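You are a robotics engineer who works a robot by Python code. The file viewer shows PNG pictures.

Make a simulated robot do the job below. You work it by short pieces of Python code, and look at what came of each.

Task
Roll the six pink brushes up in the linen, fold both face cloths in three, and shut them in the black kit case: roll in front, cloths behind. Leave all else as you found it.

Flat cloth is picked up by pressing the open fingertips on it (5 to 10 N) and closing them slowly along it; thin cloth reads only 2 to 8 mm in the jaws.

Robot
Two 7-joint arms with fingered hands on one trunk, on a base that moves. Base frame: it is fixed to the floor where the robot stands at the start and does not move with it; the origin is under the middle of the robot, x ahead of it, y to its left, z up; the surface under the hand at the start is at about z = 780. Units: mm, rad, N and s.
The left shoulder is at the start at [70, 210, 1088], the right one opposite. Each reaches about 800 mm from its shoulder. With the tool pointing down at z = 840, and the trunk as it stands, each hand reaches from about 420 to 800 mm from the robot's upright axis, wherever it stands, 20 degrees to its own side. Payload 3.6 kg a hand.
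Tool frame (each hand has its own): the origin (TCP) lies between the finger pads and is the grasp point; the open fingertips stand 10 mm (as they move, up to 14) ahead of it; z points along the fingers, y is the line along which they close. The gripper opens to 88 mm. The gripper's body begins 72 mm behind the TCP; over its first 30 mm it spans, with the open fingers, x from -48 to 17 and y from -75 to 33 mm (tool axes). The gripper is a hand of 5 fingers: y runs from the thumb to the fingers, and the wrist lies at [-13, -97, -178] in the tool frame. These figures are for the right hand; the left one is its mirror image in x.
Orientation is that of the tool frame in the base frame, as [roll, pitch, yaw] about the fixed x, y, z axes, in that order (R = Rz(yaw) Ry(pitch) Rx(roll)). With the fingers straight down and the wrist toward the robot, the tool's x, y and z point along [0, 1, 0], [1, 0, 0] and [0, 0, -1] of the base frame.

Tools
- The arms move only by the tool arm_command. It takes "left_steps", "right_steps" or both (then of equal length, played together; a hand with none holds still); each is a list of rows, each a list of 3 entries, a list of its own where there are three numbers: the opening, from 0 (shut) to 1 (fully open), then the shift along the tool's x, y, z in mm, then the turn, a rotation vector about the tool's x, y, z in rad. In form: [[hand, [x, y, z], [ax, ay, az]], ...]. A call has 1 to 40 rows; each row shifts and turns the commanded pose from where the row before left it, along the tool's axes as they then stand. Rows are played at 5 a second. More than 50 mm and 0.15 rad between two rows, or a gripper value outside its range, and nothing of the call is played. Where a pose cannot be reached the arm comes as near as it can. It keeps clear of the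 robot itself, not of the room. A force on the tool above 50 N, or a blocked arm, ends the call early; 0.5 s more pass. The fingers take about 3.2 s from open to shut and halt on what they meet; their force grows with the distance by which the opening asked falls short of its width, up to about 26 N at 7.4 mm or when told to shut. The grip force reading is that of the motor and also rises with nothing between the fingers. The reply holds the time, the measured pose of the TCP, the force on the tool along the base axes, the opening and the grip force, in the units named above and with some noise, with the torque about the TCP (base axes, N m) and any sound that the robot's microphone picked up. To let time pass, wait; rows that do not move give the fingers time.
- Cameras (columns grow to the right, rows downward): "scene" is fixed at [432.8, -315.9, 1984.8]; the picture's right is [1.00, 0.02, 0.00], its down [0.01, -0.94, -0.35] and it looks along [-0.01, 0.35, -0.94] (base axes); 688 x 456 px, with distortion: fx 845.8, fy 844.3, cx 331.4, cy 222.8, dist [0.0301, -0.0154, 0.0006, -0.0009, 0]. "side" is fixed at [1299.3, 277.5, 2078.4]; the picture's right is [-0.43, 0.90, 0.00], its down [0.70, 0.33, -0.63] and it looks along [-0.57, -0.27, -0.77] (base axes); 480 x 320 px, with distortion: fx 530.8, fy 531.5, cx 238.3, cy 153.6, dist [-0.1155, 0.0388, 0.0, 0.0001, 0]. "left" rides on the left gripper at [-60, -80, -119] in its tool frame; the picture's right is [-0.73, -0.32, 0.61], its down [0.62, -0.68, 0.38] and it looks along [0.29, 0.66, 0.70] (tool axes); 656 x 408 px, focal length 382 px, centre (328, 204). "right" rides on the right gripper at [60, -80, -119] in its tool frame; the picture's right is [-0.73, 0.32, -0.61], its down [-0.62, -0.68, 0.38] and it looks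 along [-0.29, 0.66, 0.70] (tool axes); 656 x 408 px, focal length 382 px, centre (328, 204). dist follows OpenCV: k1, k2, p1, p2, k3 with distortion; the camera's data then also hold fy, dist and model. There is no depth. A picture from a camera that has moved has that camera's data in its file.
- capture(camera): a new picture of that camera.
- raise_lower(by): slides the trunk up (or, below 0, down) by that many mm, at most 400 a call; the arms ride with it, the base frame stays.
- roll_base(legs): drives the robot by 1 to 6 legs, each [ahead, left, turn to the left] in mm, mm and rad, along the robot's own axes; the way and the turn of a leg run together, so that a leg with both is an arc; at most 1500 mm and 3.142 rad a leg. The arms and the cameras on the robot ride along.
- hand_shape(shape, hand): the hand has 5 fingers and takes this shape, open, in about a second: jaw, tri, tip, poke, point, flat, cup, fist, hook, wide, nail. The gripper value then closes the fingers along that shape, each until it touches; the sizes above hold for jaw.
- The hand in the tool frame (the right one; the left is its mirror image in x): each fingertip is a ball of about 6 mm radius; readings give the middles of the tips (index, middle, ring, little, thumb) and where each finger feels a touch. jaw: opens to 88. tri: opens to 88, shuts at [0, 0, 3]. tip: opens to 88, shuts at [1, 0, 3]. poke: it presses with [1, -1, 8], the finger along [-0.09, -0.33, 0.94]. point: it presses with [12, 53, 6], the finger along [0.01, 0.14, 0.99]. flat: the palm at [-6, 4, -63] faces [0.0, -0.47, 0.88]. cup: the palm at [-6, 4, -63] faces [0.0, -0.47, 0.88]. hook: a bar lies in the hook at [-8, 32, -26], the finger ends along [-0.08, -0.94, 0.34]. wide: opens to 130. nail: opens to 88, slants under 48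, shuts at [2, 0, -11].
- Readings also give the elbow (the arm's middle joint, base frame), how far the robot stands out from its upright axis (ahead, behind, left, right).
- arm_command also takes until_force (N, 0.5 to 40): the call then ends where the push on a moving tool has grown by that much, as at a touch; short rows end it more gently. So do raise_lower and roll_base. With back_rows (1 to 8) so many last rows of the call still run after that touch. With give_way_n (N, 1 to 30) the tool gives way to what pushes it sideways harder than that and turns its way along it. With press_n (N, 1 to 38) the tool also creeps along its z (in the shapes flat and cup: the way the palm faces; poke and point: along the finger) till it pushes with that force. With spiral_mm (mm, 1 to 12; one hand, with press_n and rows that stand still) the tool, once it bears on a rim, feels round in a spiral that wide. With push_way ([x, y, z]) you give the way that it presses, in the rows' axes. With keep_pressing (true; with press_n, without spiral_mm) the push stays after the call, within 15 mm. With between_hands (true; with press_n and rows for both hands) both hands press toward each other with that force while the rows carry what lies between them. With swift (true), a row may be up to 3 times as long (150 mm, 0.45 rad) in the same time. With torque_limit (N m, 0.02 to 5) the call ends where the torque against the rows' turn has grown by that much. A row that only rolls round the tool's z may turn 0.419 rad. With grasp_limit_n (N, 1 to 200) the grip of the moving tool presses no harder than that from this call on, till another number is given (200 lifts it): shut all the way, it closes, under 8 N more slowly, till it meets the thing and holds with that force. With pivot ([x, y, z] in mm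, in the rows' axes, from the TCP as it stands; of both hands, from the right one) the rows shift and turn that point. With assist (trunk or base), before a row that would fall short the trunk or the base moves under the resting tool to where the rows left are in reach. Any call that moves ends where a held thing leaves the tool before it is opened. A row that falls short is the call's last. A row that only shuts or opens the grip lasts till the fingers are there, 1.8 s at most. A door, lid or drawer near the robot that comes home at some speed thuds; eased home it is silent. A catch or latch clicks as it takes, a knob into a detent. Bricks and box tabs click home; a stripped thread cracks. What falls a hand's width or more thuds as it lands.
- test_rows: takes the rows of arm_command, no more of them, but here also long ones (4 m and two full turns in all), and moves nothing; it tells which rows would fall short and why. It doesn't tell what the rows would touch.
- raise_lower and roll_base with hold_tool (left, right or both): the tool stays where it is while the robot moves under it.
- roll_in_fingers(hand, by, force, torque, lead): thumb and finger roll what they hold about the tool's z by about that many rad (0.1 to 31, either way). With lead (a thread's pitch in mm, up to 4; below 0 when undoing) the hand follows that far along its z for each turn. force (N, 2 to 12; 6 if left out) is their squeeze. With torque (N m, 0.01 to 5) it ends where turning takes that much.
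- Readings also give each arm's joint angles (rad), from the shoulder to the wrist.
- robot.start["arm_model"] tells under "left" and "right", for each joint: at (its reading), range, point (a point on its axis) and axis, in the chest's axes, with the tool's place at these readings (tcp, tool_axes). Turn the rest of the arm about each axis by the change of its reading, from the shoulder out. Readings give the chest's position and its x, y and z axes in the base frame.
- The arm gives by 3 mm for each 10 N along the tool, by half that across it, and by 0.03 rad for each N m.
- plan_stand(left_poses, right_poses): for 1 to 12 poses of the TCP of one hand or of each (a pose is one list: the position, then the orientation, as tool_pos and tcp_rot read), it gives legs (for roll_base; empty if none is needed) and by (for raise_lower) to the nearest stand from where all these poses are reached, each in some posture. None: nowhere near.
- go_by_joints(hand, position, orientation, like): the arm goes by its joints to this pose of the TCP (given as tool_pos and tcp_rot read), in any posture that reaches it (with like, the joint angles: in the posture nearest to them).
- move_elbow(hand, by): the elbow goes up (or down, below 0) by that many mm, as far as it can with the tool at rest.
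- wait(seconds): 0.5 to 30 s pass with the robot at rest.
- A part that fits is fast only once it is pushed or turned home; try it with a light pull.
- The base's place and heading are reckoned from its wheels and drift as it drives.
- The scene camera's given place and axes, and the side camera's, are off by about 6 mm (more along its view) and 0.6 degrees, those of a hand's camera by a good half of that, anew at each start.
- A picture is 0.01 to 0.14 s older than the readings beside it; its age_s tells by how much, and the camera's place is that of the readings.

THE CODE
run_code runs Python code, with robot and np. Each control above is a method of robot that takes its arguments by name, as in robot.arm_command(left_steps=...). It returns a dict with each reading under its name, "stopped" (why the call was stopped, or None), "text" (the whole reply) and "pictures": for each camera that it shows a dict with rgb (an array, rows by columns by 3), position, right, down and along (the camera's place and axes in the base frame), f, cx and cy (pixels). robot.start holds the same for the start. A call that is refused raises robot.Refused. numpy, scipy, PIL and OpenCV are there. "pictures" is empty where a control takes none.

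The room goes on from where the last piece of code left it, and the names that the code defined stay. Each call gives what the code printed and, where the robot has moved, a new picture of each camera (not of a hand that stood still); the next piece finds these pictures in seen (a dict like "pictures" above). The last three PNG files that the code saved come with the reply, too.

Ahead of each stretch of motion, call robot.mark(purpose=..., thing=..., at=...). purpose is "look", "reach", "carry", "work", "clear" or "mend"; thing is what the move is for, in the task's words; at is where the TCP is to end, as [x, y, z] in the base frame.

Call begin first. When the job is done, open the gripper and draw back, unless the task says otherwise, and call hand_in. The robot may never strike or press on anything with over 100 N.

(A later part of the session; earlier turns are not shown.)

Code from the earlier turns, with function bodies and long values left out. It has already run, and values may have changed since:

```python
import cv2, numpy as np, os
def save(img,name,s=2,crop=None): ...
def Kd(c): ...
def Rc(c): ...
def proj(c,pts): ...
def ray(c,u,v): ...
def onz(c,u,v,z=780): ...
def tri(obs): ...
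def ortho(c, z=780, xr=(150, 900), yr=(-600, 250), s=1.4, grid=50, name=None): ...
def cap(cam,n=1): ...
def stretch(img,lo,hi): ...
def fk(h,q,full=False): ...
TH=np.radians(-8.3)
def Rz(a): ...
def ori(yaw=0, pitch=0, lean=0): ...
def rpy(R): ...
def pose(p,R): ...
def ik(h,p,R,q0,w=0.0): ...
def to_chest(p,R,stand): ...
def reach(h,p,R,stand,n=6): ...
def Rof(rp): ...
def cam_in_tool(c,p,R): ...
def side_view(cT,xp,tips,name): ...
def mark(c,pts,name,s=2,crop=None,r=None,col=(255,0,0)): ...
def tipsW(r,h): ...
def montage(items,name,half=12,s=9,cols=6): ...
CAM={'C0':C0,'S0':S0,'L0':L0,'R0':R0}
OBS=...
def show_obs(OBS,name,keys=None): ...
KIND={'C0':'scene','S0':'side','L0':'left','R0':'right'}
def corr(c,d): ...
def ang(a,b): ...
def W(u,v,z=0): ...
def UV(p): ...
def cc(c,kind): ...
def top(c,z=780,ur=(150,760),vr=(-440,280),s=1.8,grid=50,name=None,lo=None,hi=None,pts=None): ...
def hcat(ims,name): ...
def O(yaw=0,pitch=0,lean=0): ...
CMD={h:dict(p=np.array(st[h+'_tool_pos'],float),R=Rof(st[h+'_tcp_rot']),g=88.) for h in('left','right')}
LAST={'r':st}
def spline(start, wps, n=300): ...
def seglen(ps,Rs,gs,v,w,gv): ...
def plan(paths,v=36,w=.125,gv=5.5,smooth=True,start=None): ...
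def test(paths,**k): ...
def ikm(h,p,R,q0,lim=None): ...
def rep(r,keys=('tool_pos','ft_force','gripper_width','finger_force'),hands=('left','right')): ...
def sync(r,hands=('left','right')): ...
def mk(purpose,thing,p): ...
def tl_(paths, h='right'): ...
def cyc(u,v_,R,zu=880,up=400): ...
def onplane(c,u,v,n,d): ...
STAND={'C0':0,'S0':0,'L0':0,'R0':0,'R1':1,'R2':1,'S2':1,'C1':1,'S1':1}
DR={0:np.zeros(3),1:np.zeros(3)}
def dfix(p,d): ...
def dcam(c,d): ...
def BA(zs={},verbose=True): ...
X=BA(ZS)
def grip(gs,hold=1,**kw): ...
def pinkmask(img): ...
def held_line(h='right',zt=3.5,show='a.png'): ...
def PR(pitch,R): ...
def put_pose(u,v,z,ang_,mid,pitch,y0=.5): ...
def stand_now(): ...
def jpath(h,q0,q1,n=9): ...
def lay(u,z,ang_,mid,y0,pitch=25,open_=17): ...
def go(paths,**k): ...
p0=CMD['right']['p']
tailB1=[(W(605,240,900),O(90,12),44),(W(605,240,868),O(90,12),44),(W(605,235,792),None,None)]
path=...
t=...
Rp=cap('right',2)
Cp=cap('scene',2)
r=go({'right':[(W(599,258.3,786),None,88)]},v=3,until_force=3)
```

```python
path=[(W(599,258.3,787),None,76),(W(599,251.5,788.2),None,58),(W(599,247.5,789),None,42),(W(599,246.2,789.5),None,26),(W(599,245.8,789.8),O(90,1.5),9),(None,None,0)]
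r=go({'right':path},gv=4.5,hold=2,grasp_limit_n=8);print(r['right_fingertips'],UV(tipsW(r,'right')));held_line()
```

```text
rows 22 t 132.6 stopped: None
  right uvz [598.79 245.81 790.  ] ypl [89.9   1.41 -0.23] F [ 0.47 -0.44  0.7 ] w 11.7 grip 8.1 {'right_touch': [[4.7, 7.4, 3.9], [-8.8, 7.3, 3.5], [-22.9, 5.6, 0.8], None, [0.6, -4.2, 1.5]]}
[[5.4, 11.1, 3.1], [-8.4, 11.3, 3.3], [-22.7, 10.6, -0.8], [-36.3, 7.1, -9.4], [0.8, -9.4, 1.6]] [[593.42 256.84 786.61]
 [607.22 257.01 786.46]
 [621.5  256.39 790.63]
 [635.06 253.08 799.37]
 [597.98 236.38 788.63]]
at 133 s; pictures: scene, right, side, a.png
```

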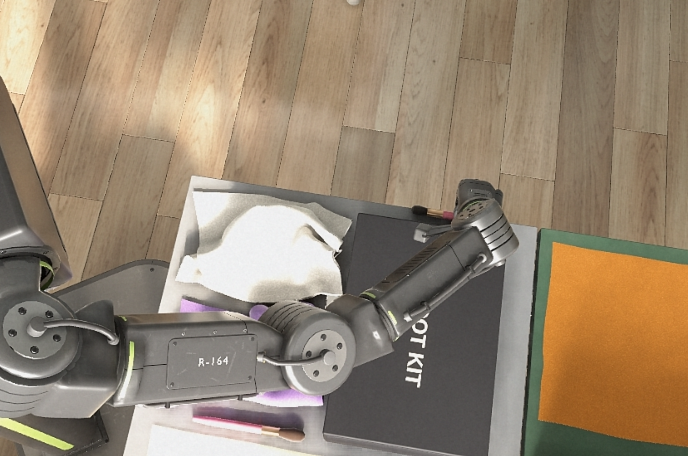

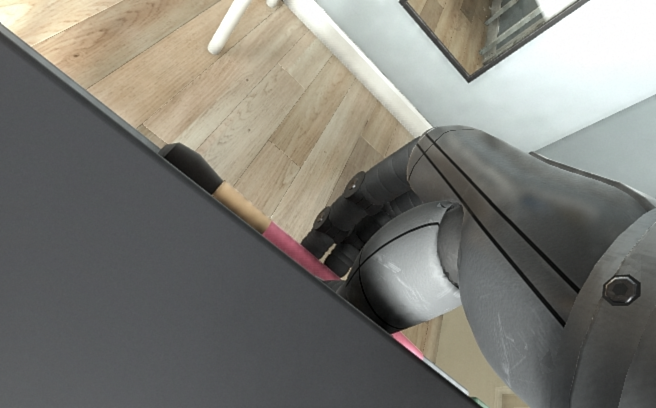

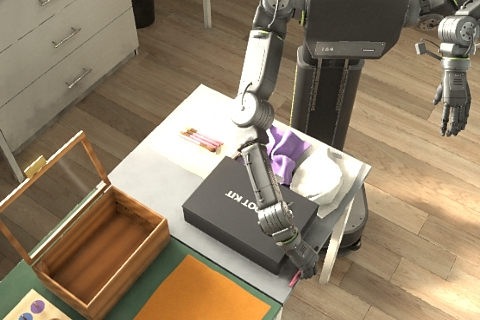

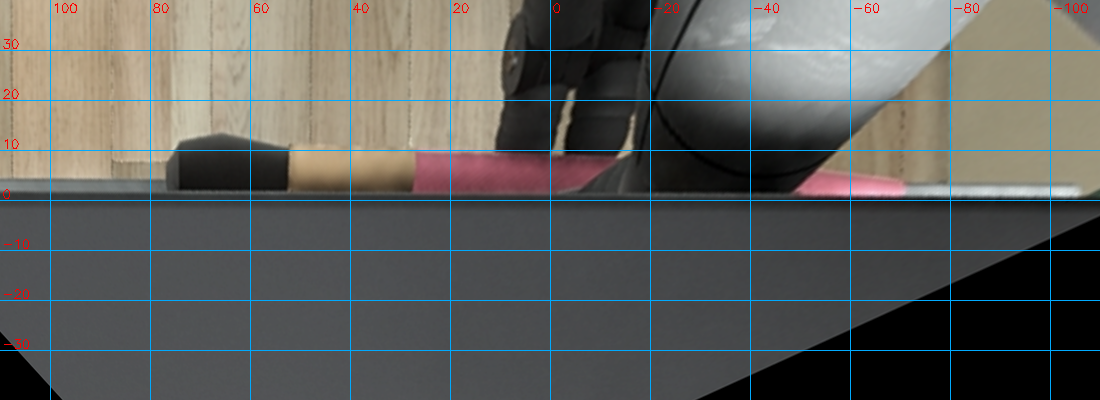

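```python
mk('carry','pink brush',W(391,-260,806))
r=go({'right':[(W(599,245.3,794),O(90,4),0),(W(599,241.5,803),O(90,11),0)]},v=4,w=.06,hold=3,grasp_limit_n=9);print(r['right_fingertips']);held_line()
```

```text
rows 7 t 135.0 stopped: None
  right uvz [598.55 241.23 802.5 ] ypl [89.9  10.81  0.  ] F [ 0.65 -0.31  0.2 ] w 10.8 grip 9.1 {'right_touch': [[5.2, 6.8, 3.0], [-9.3, 7.2, 3.7], [-21.7, 6.8, 0.5], None, [0.5, -4.7, 1.8]]}
[[5.4, 11.1, 3.1], [-8.4, 11.3, 3.3], [-22.3, 11.8, 0.5], [-35.7, 7.6, -9.6], [0.5, -8.5, 2.0]]
at 135 s; pictures: scene, right, side, a.png
```

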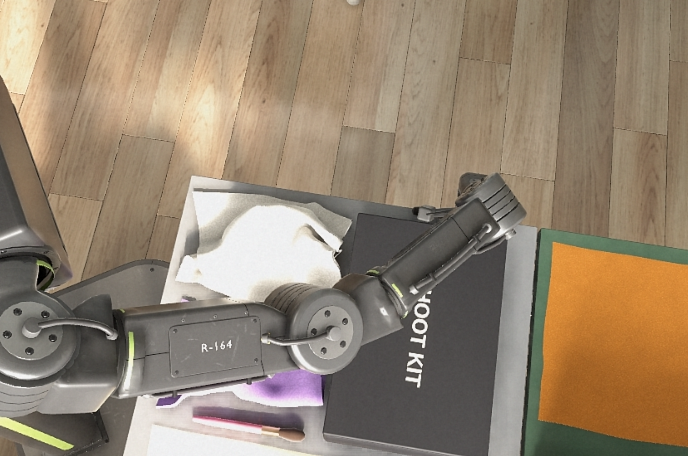

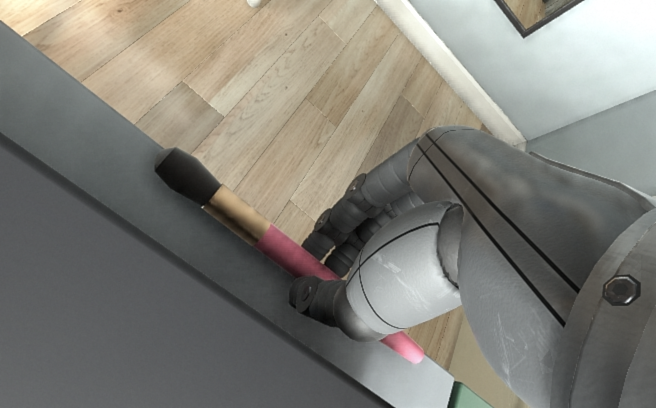

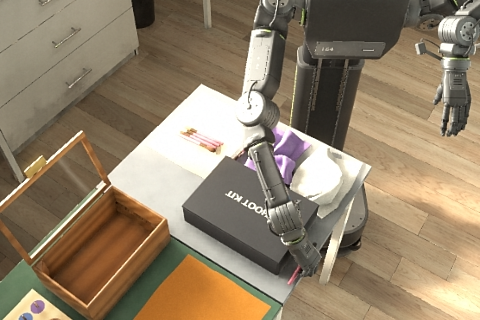

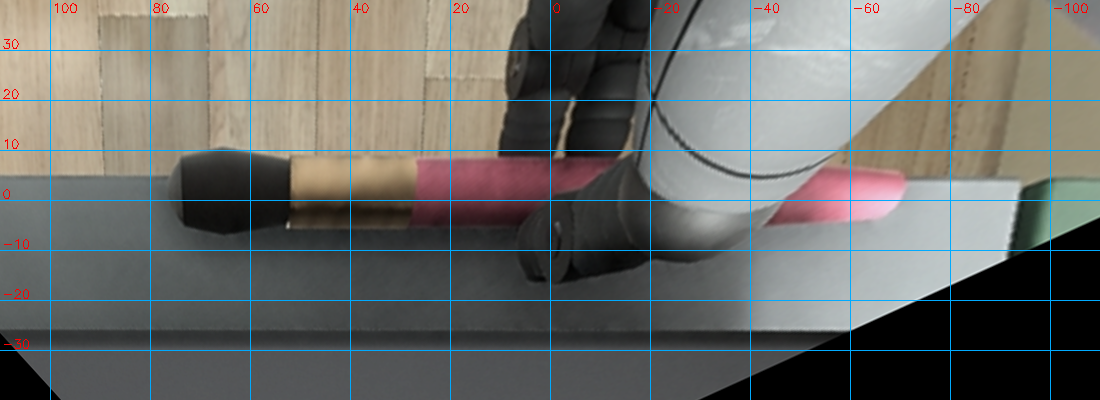

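```python
p,R=put_pose(391.5,-257,812,3.4,2.5,0,1.7)
path=[(W(599,236,835),O(90,18),0),(W(597,228,880),O(88,18),None),(W(570,120,897),O(68,12),None),(W(480,-130,893),O(28,8),None),(W(410,-245,850),O(7,4),None),(p,R,None)]
r=go({'right':path},v=[14,20,34,38,32,18],w=.13);print(r['right_joint angles']);sync(r,['right'])
Rp=cap('right',2);top(cc(Rp,'right'),787,(340,460),(-360,-160),5,20,'b.png');held_line()
```

```text
rows 22 t 140.3 stopped: None
  right uvz [ 389.09 -261.27  813.8 ] ypl [3.33 0.21 0.  ] F [-0.19 -1.44  0.1 ] w 10.8 grip 8.8 {'right_touch': [[4.0, 6.4, 2.5], [-9.6, 7.1, 2.3], [-24.3, 8.1, 2.5], None, [-0.5, -4.5, 1.4]]}
[0.913, 1.913, -2.197, 2.309, -0.449, -0.766, 2.217]
at 140 s; pictures: scene, right, side, b.png, a.png
```

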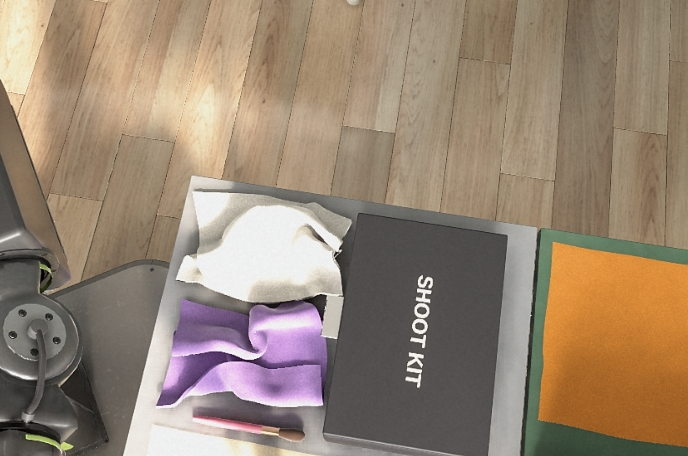

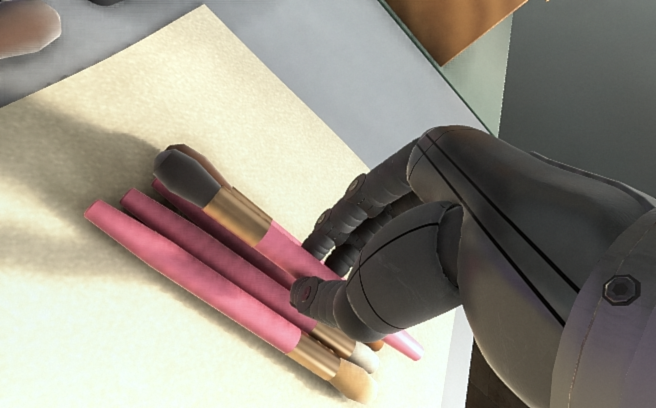

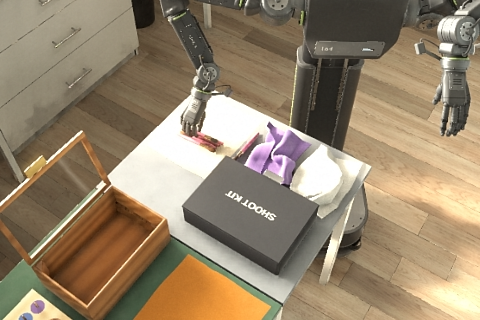

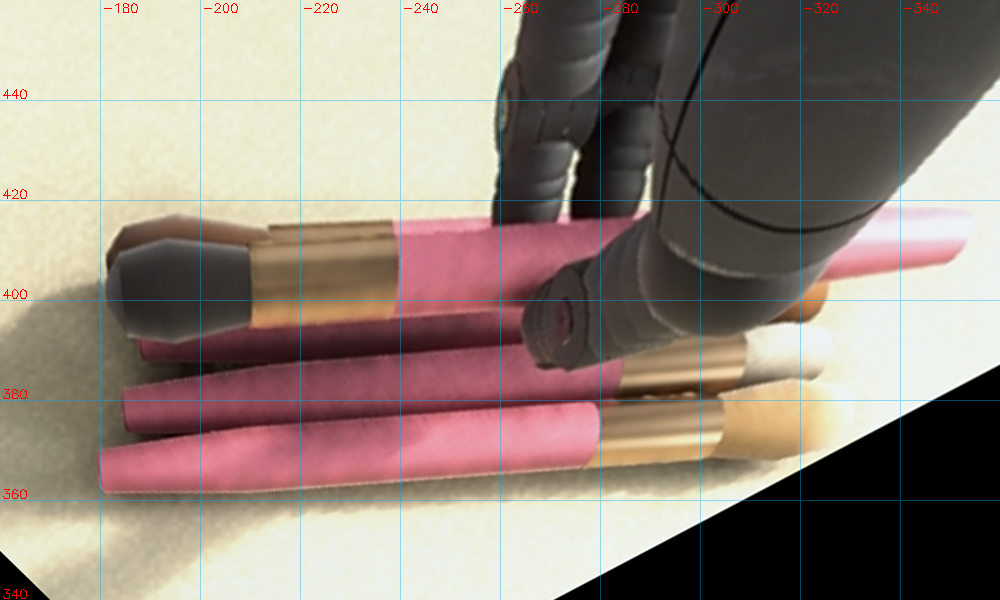

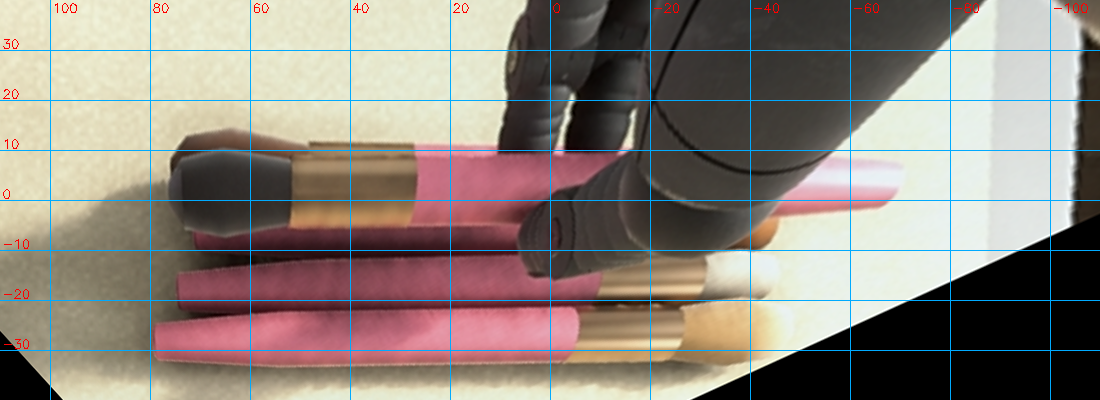

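```python
p,R=put_pose(391.6,-256,799.3,2.9,2.5,0,2.2)
r=go({'right':[(p,R,0)]},v=4,hold=1)
mk('clear','pink brush',CMD['right']['p']+[0,0,25])
r=grip({'right':18},hold=1)
Rp=cap('right',2);top(cc(Rp,'right'),787,(340,460),(-360,-160),5,20,'b.png')
p0=CMD['right']['p']
for R6 in (O(88),O(88,10),O(88,0,15)):
    print(test({'right':[(p0+W(0,0,24),None,22),(W(365,-170,845),O(50,5),26),(W(335,-111,820),R6,26),(W(335,-111,790),None,None),(W(335,-111,815),None,None),(W(385,-220,840),O(35,15),None),(W(405,-255,812),O(6,25),None)]},v=36,w=.14,gv=5.5).split('\n')[0][:200])
```

```text
rows 4 t 141.3 stopped: None
  right uvz [ 389.88 -257.01  803.5 ] ypl [ 2.93 -0.21  0.11] F [-0.18 -0.83 -0.4 ] w 10.8 grip 8.8 {'right_touch': [[4.2, 7.2, 3.3], [-8.6, 7.5, 2.5], [-23.9, 8.1, 1.8], None, [-0.6, -4.9, 2.1]]}
t 142.6 stopped: None
  right uvz [ 389.88 -257.01  803.4 ] ypl [ 2.93 -0.21  0.11] F [-0.1  -0.72 -0.2 ] w 18.4 grip 0.1 {}
every row is in reach
every row is in reach
every row is in reach
at 143 s; pictures: scene, right, side, b.png
```

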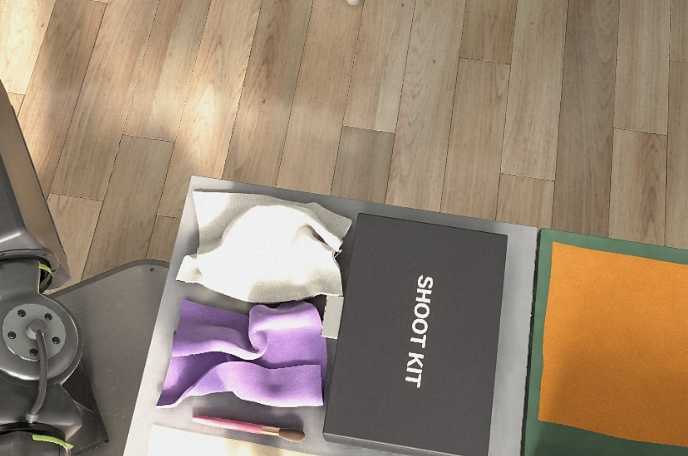

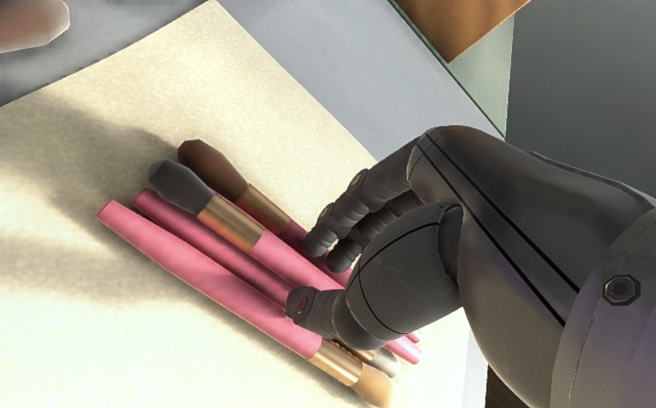

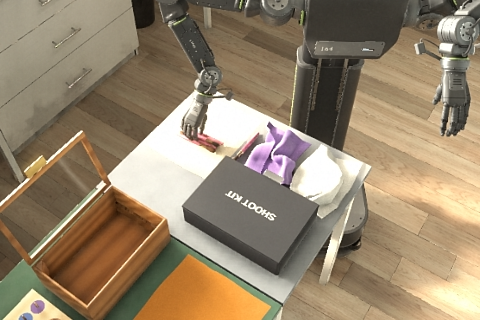

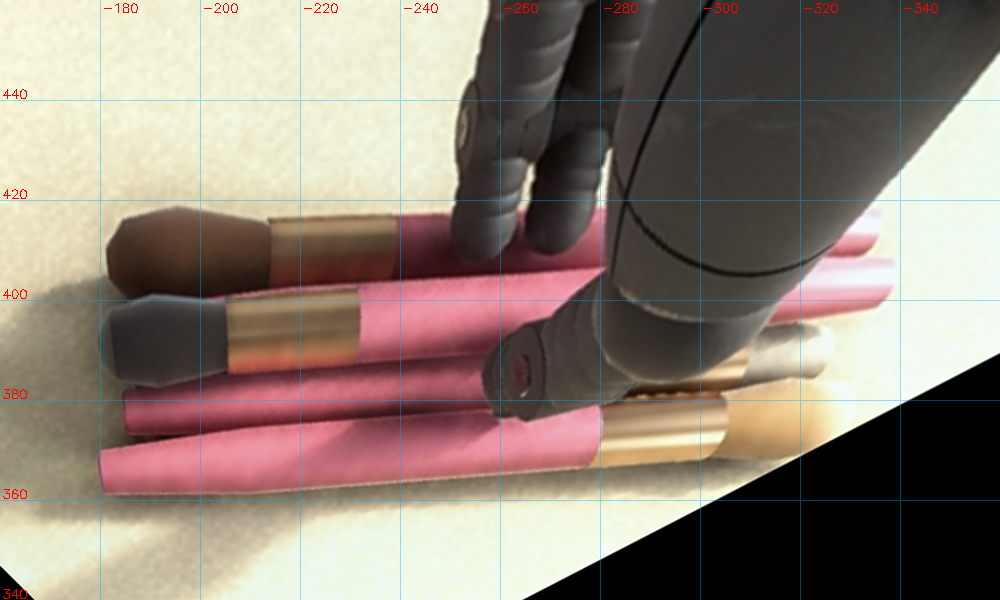

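```python
mk('reach','pink brush',W(333,-111,790))
r=go({'right':[(p0+W(0,0,24),None,20),(W(365,-170,845),O(50,5),22),(W(333,-111,822),O(88),22)]},v=[16,34,28],w=.14,hold=1);print(r['right_joint angles']);sync(r,['right'])
Rp=cap('right',2)
top(cc(Rp,'right'),786.5,(230,440),(-160,-50),4.5,10,'b.png')
```

```text
rows 14 t 145.9 stopped: None
  right uvz [ 332.65 -109.22  822.8 ] ypl [88.12 -0.09  0.  ] F [ 0.88 -0.48  0.1 ] w 22.3 grip 0.1 {}
[0.017, 1.737, -1.15, 2.34, -0.124, -0.103, 0.913]
at 146 s; pictures: scene, right, side, b.png
```

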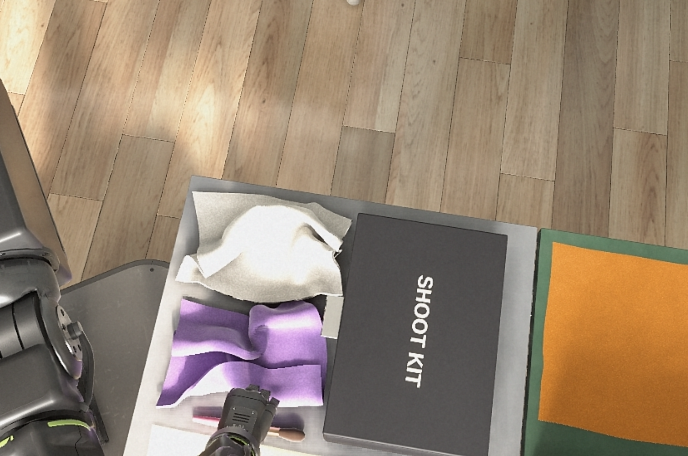

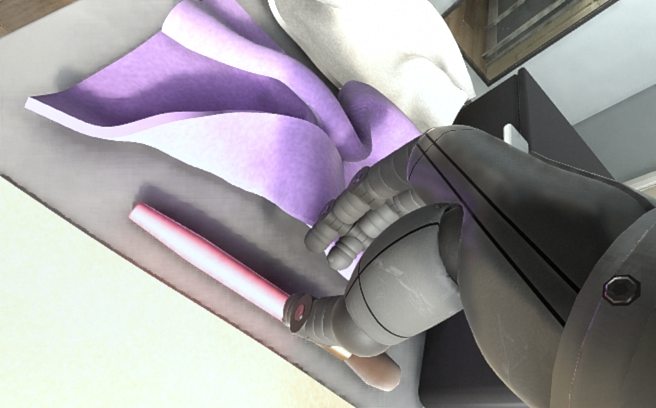

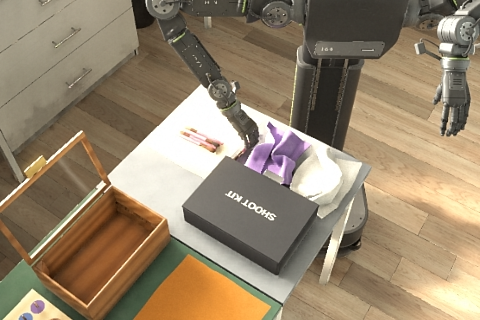

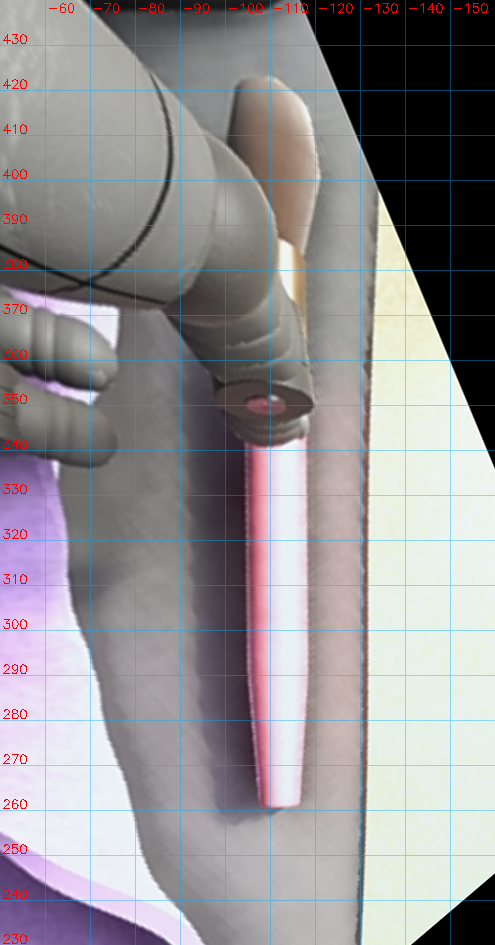

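```python
r=go({'right':[(W(337,-108,798),O(90),22)]},v=14)
r=go({'right':[(W(337,-108,786),None,22)]},v=2.5,until_force=3)
r=grip({'right':0},hold=2,grasp_limit_n=8,press_n=3);print(r['right_fingertips'])
mk('carry','pink brush',W(405,-255,806))
r=go({'right':[(W(337,-110,815),None,0)]},v=8);held_line()
```

```text
rows 2 t 146.9 stopped: None
  right uvz [ 337.84 -108.06  798.3 ] ypl [89.67 -0.09  0.11] F [ 0.26 -1.07 -0.2 ] w 22.3 grip 0.0 {}
rows 5 t 148.6 stopped: stopped in row 5 (right hand): the force on the tool changed by as much as was asked; the commanded pose now lies on the row's line, as far along as the tool got
  right uvz [ 338.11 -107.82  790.1 ] ypl [89.67 -0.09  0.  ] F [ 0.13 -0.89  0.5 ] w 24.4 grip 0.0 {}
   {'stopped in row 5 (right hand)': "the force on the tool changed by as much as was asked; the commanded pose now lies on the row's line, as far along as the tool got"}
t 150.7 stopped: None
  right uvz [ 337.99 -108.44  790.3 ] ypl [89.67 -0.09  0.11] F [-0.49 -1.49  2.6 ] w 5.3 grip 8.0 {'right_touch': [[6.0, 5.4, 4.6], [-8.5, 2.0, 3.0], [-23.5, 0.4, -0.5], None, [-0.7, -8.8, 2.9]]}
[[4.6, 7.6, 3.8], [-10.4, 7.1, 2.4], [-23.6, 5.5, 0.3], [-35.5, 3.4, -10.1], [0.4, -13.2, 3.2]]
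rows 4 t 152.1 stopped: None
  right uvz [ 336.7  -109.95  814.  ] ypl [89.67 -0.09  0.  ] F [ 0.41 -1.46 -0.1 ] w 5.3 grip 8.1 {'right_touch': [[5.0, 3.2, 3.0], [-9.3, 3.0, 3.4], [-22.6, 0.3, -0.2], None, [-0.3, -8.8, 2.5]]}
at 152 s; pictures: scene, right, side, a.png
```

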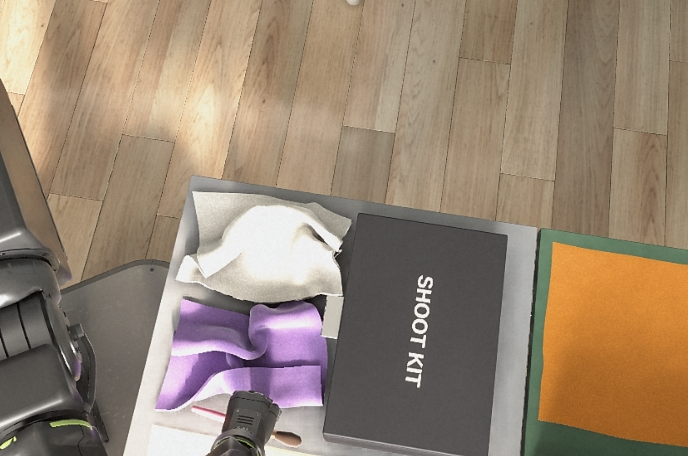

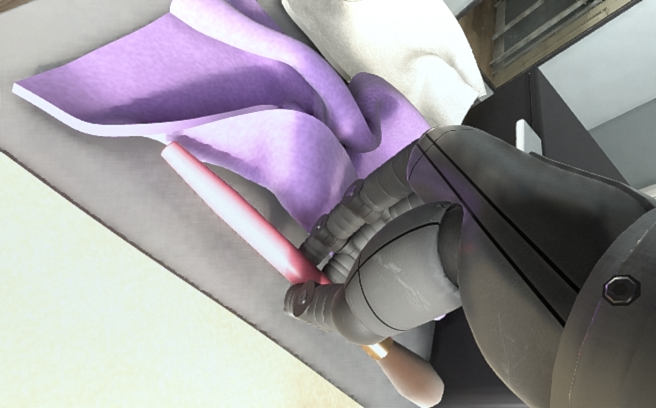

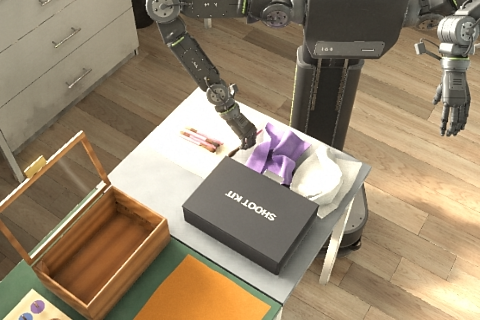

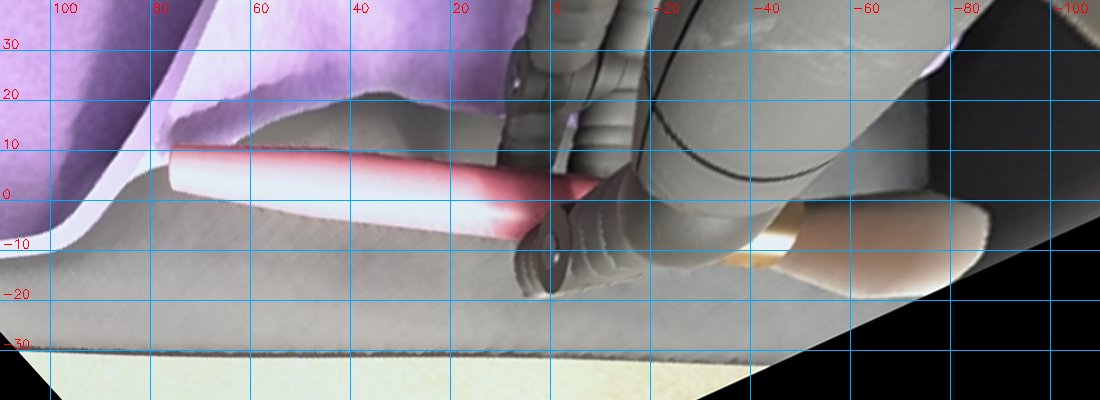

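```python
p,R=put_pose(405,-257,816,8.6,-6,25,-1.2)
r=go({'right':[(W(338,-135,838),O(82,3),0),(W(380,-220,845),O(35,16),None),(p,R,None)]},v=[20,30,20],w=.13,hold=1);print(r['right_joint angles']);sync(r,['right'])
Rp=cap('right',2);top(cc(Rp,'right'),797.5,(340,460),(-360,-160),5,20,'b.png');held_line()
```

```text
rows 14 t 155.3 stopped: None
  right uvz [ 408.45 -250.56  818.3 ] ypl [ 9.8  24.27  4.02] F [-1.12 -0.67 -0.6 ] w 5.3 grip 8.0 {'right_touch': [[5.2, 4.2, 4.1], [-8.8, 1.7, 2.7], [-23.5, 0.0, 0.1], None, [-0.5, -7.6, 2.9]]}
[0.195, 1.89, -1.3, 2.147, 0.691, -0.365, 1.429]
at 155 s; pictures: scene, right, side, b.png, a.png
```

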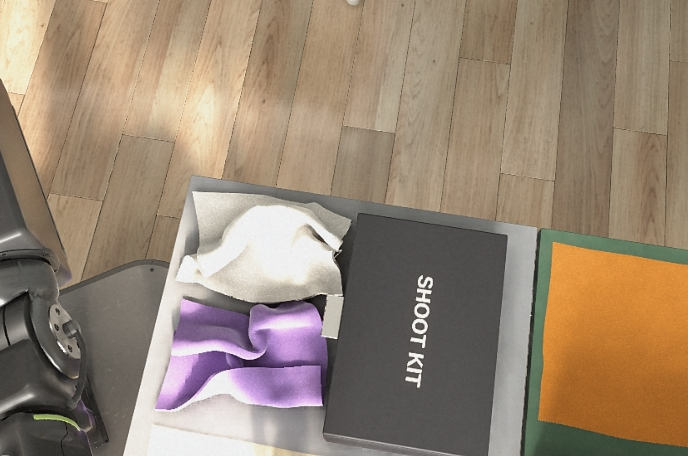

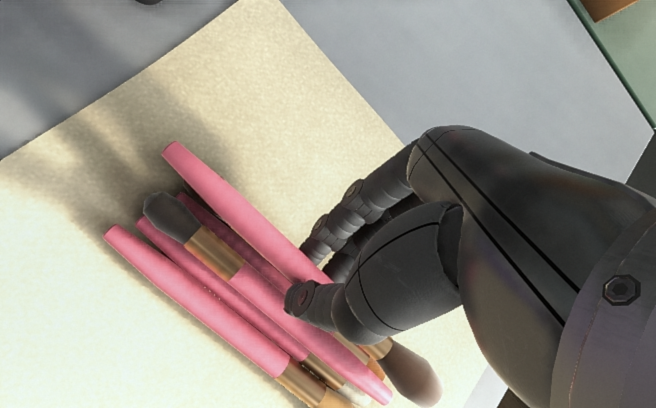

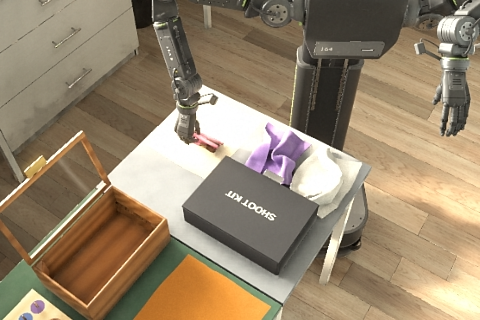

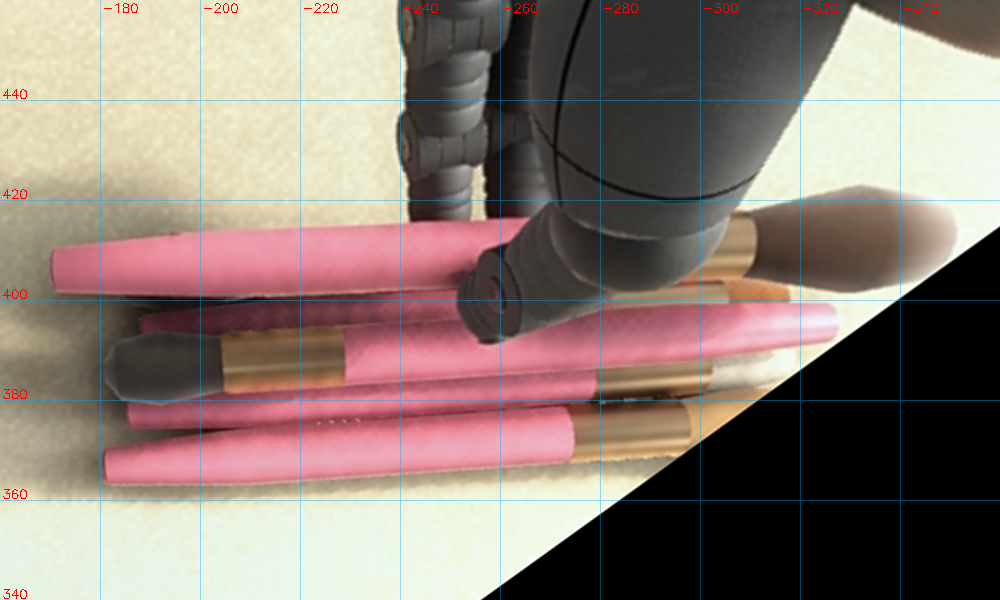

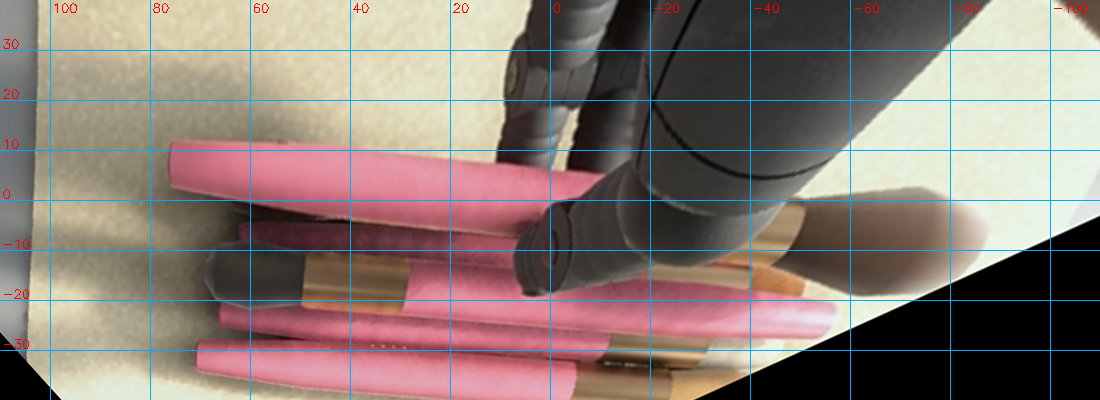

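```python
p,R=put_pose(404.3,-257,805.3,8.8,-6,25,-1.2)
r=go({'right':[(p,R,0)]},v=4,hold=1)
mk('clear','pink brush',CMD['right']['p']+[0,0,25])
r=go({'right':[(p+[0,0,1.2],R,16)]},gv=3.2,hold=2)
Rp=cap('right',2);top(cc(Rp,'right'),792,(340,460),(-360,-160),5,20,'b.png')
```

```text
rows 4 t 156.3 stopped: None
  right uvz [ 405.88 -250.94  808.3 ] ypl [ 9.73 24.91  3.92] F [-0.75 -0.41 -0.6 ] w 5.3 grip 7.8 {'right_touch': [[4.8, 4.4, 3.7], [-8.3, 2.3, 3.1], [-23.1, 0.0, -0.4], None, [-0.1, -7.7, 3.0]]}
rows 7 t 158.5 stopped: None
  right uvz [ 406.48 -250.95  808.6 ] ypl [ 9.73 24.91  3.92] F [-0.45 -1.08 -0.7 ] w 14.3 grip 0.0 {}
at 159 s; pictures: scene, right, side, b.png
```

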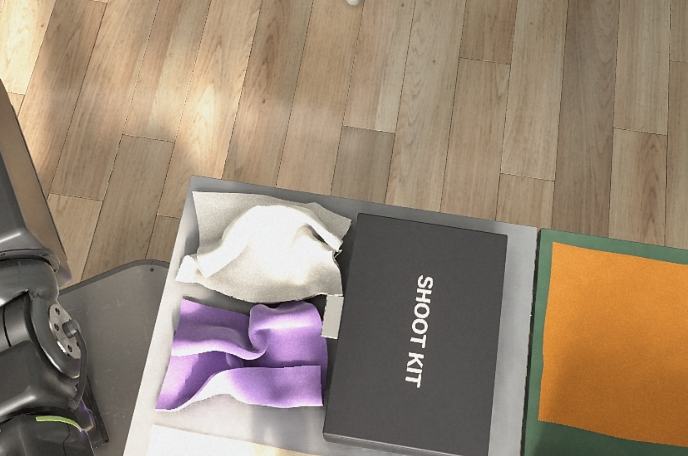

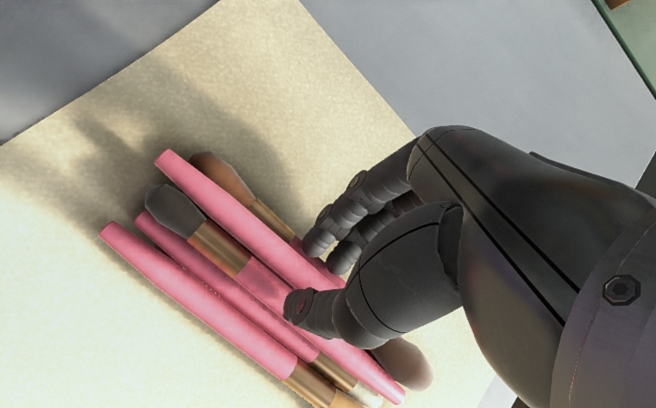

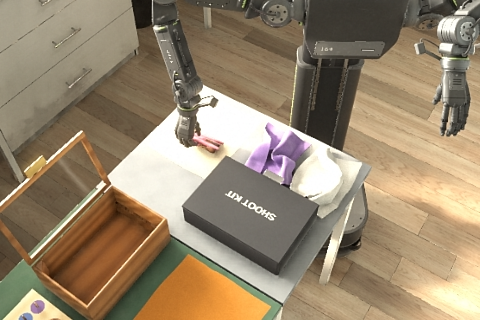

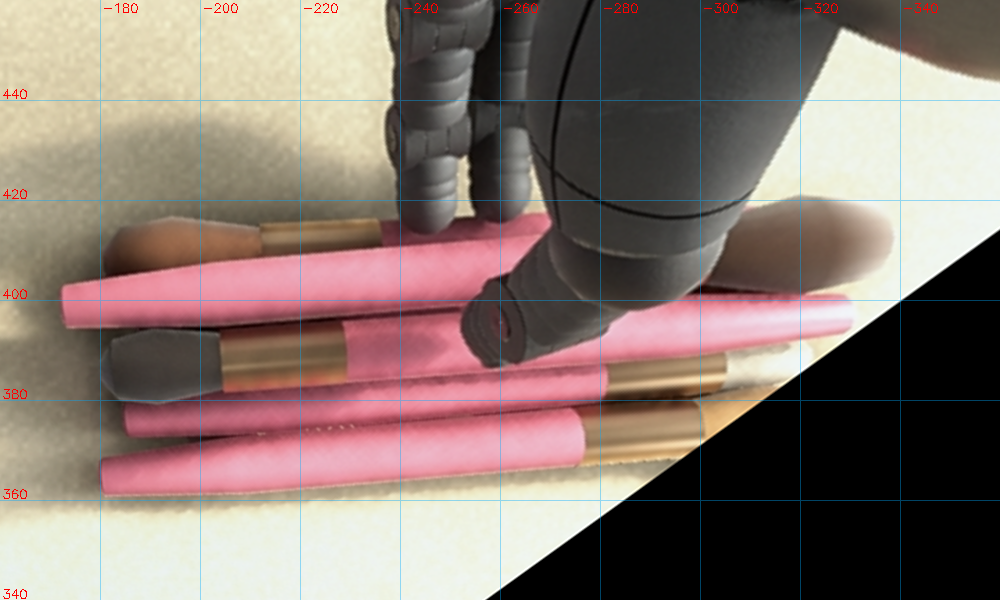

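```python
SG={'right':1,'left':-1}
def OH(h,yaw=0,pitch=0,lean=0,skew=0):
    # yaw>0 and lean>0 turn the wrist outward for either hand; pitch is about the table's v axis; skew turns all about z
    return Rz(np.radians(skew))@PR(pitch,O(SG[h]*yaw,0,SG[h]*lean))
print(UV(OH('right',10,0,10)@[-13,-97,-178]),UV(OH('left',10,0,10)@[13,-97,-178]))
def stand_uv(u0,v0,z,hd=0): p=W(u0,v0);return (p[0],p[1],TH+hd,z)
Q0={'right':[np.array([1.0,.9,-1.2,1.5,.5,-.6,1.2]),np.array([1.0,.9,-1.2,1.5,-.5,.6,1.2])],'left':[np.array([1.0,.9,1.2,1.5,.5,-.6,1.2]),np.array([1.0,.9,1.2,1.5,-.5,.6,-1.2])]}
print(fk('left',Q0['left'][0])[0],fk('right',Q0['right'][0])[0])
poses=[(480,790,0),(390,830,0),(390,795,15),(375,805,-50),(300,805,30),(290,805,-35),(220,805,25),(215,805,-25)]
for u0 in (-130,-170,-210):
  for z in (1100,1150,1213):
    s=''
    for u,zz,pt in poses:
        best=max([ikm('right',*to_chest(W(u,-257-60,zz),OH('right',12,pt),stand_uv(u0,-257,z)),q0) for q0 in Q0['right']],key=lambda t:t[2]-10*(t[1]>1))
        s+=f'{best[2]:.2f}'+('' if best[1]<1 else '!')+f'({best[0][1]:.1f}) '
    print(u0,z,s)
```

```text
[-87.94 -59.89 173.04] [-87.94  59.89 173.04]
[164.55 821.94 234.4 ] [ 669.   -268.51 -269.57]
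-130 1100 0.57(0.4) 0.44(0.5) 0.50(0.5) 0.50(0.4) 0.45(0.5) 0.19(0.2) 0.27(0.6) -0.00(0.1) 
-130 1150 0.61(0.4) 0.45(0.5) 0.52(0.5) 0.65(0.3) 0.47(0.5) 0.33(0.3) 0.35(0.6) 0.14(0.2) 
-130 1213 0.67(0.3) 0.48(0.5) 0.57(0.4) 0.72(0.3) 0.50(0.5) 0.54(0.4) 0.41(0.5) 0.34(0.4) 
-170 1100 0.62(0.3) 0.49(0.5) 0.52(0.4) 0.61(0.3) 0.46(0.5) 0.29(0.2) 0.41(0.6) 0.08(0.0) 
-170 1150 0.67(0.3) 0.51(0.5) 0.55(0.4) 0.73(0.3) 0.48(0.5) 0.43(0.3) 0.44(0.5) 0.21(0.1) 
-170 1213 0.64(0.2) 0.55(0.5) 0.60(0.4) 0.71(0.3) 0.51(0.4) 0.63(0.3) 0.46(0.5) 0.41(0.3) 
-210 1100 0.64(0.2) 0.54(0.5) 0.54(0.3) 0.72(0.3) 0.45(0.4) 0.40(0.2) 0.45(0.5) 0.18(0.1) 
-210 1150 0.58(0.2) 0.57(0.4) 0.57(0.3) 0.73(0.3) 0.48(0.4) 0.54(0.3) 0.47(0.5) 0.30(0.2) 
-210 1213 0.35(0.0) 0.61(0.4) 0.62(0.3) 0.70(0.3) 0.52(0.3) 0.71(0.3) 0.49(0.5) 0.49(0.3)
at 159 s; pictures: none, as the robot has not moved
```

```python
def leg_to(u0,v0,hd=0):
    x,y,h0=LAST['r']['robot x, y, heading'];p=W(u0,v0);th=TH+hd-h0
    d=Rz(-(h0+th/2))@(p-[x,y,0]);k=1 if abs(th)<1e-3 else (th/2)/np.sin(th/2)
    return [float(d[0]*k),float(d[1]*k),float(th)]
p0=CMD['right']['p']
mk('reach','linen',W(474,-328,791))
r=go({'right':[(p0+W(3,0,26),None,22),(W(460,-320,880),OH('right',12,5),40)]},v=[14,26],w=.12)
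lg=leg_to(-165,-257);print(lg)
r=robot.roll_base(legs=[lg],hold_tool='right');rep(r);sync(r)
print(UV(list(r['robot x, y, heading'][:2])+[0]),r['robot x, y, heading'],r['right_joint angles'],r['left_joint angles'],r['chest position'])
```

```text
rows 6 t 160.4 stopped: None
  right uvz [ 459.96 -319.65  880.1 ] ypl [12.12  5.13  0.98] F [ 0.09 -0.59  0.3 ] w 36.6 grip 0.0 {}
[-222.26061976308227, -213.37600592550822, -0.5788623279155294]
t 167.2 stopped: None
  left uvz [ 287.11  -84.54 1176.7 ] ypl [ 1.21  0.02 -0.11] F [-0.34  0.25  0.1 ] w 87.6 grip 0.1 {}
  right uvz [ 463.86 -309.68  879.9 ] ypl [13.08  5.19  0.81] F [-0.66 -1.01  0.1 ] w 36.6 grip 0.0 {}
[-162.43 -260.27    0.  ] [-198.3, -234.1, -0.131] [0.942, 0.314, -1.002, 1.312, 0.607, -1.227, 0.604] [-0.356, 2.409, 0.703, 2.227, 1.651, -0.967, 1.29] [-192.4, -233.0, 1210.5]
at 167 s; pictures: scene, right, left, side
```

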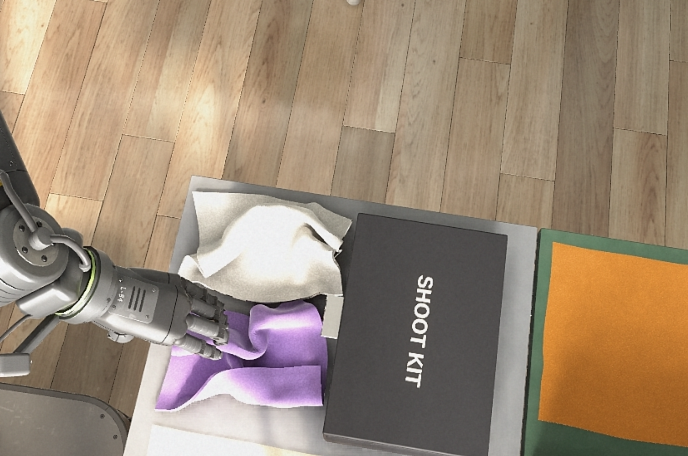

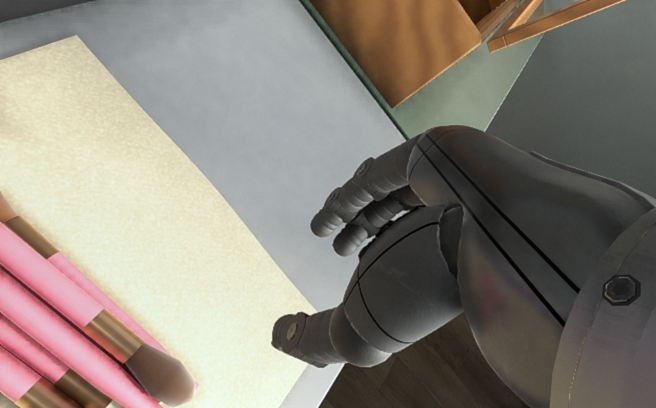

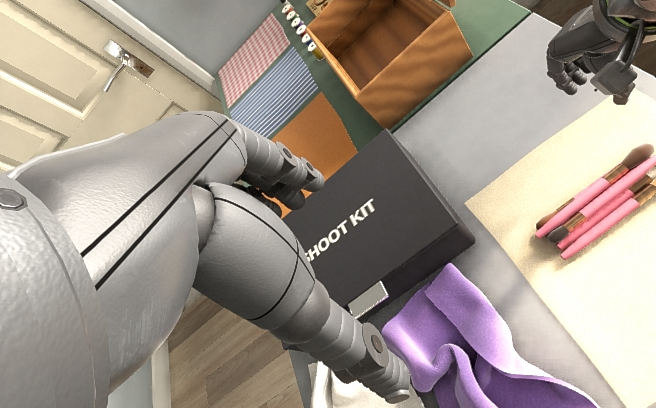

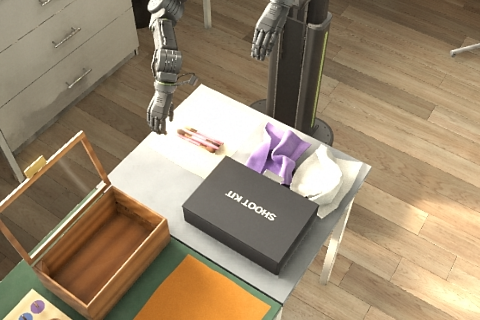

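```python
L3=cap('left',3);R3=cap('right',3);C3=cap('scene',3);S3=cap('side',4);r3=LAST['r']
CAM.update(L3=L3,R3=R3,C3=C3,S3=S3);KIND.update(L3='left',R3='right',C3='scene',S3='side');STAND.update(L3=2,R3=2,C3=2,S3=2);DR[2]=np.zeros(3)
OBS['lidFR']['L3']=(386,129);OBS['lidNR']['L3']=(459,219);OBS['linFL']['L3']=(465,204);OBS['linFL']['R3']=(78,36)
OBS['oNR']['L3']=(357,152);OBS['box']['L3']=(388,128)
OBS['boxR']={'R0':(325,276),'R3':(393,108),'L3':(473,56)}
OBS['boxT']={'R0':(260,113),'L3':(361,90),'S0':(166.7,219)}
OBS['tFR']={'L3':(531,13),'R0':(378,338)};del OBS['tFR']
show_obs({k:{c:uv for c,uv in o.items() if c in('L3','R3') or k in('boxR','boxT')} for k,o in OBS.items()},'a.png')
mark(cc(C3,'scene'),tipsW(r3,'left'),'b.png',6,(80,270,260,400),r=6)
mark(cc(L3,'left'),[X['lidFR'],X['lidNR'],X['linFL'],X['oNR'],X['box']]+list(tipsW(r3,'right')),'c.png',3,(300,0,656,300))
```

```text
at 167 s; pictures: a.png, b.png, c.png
```

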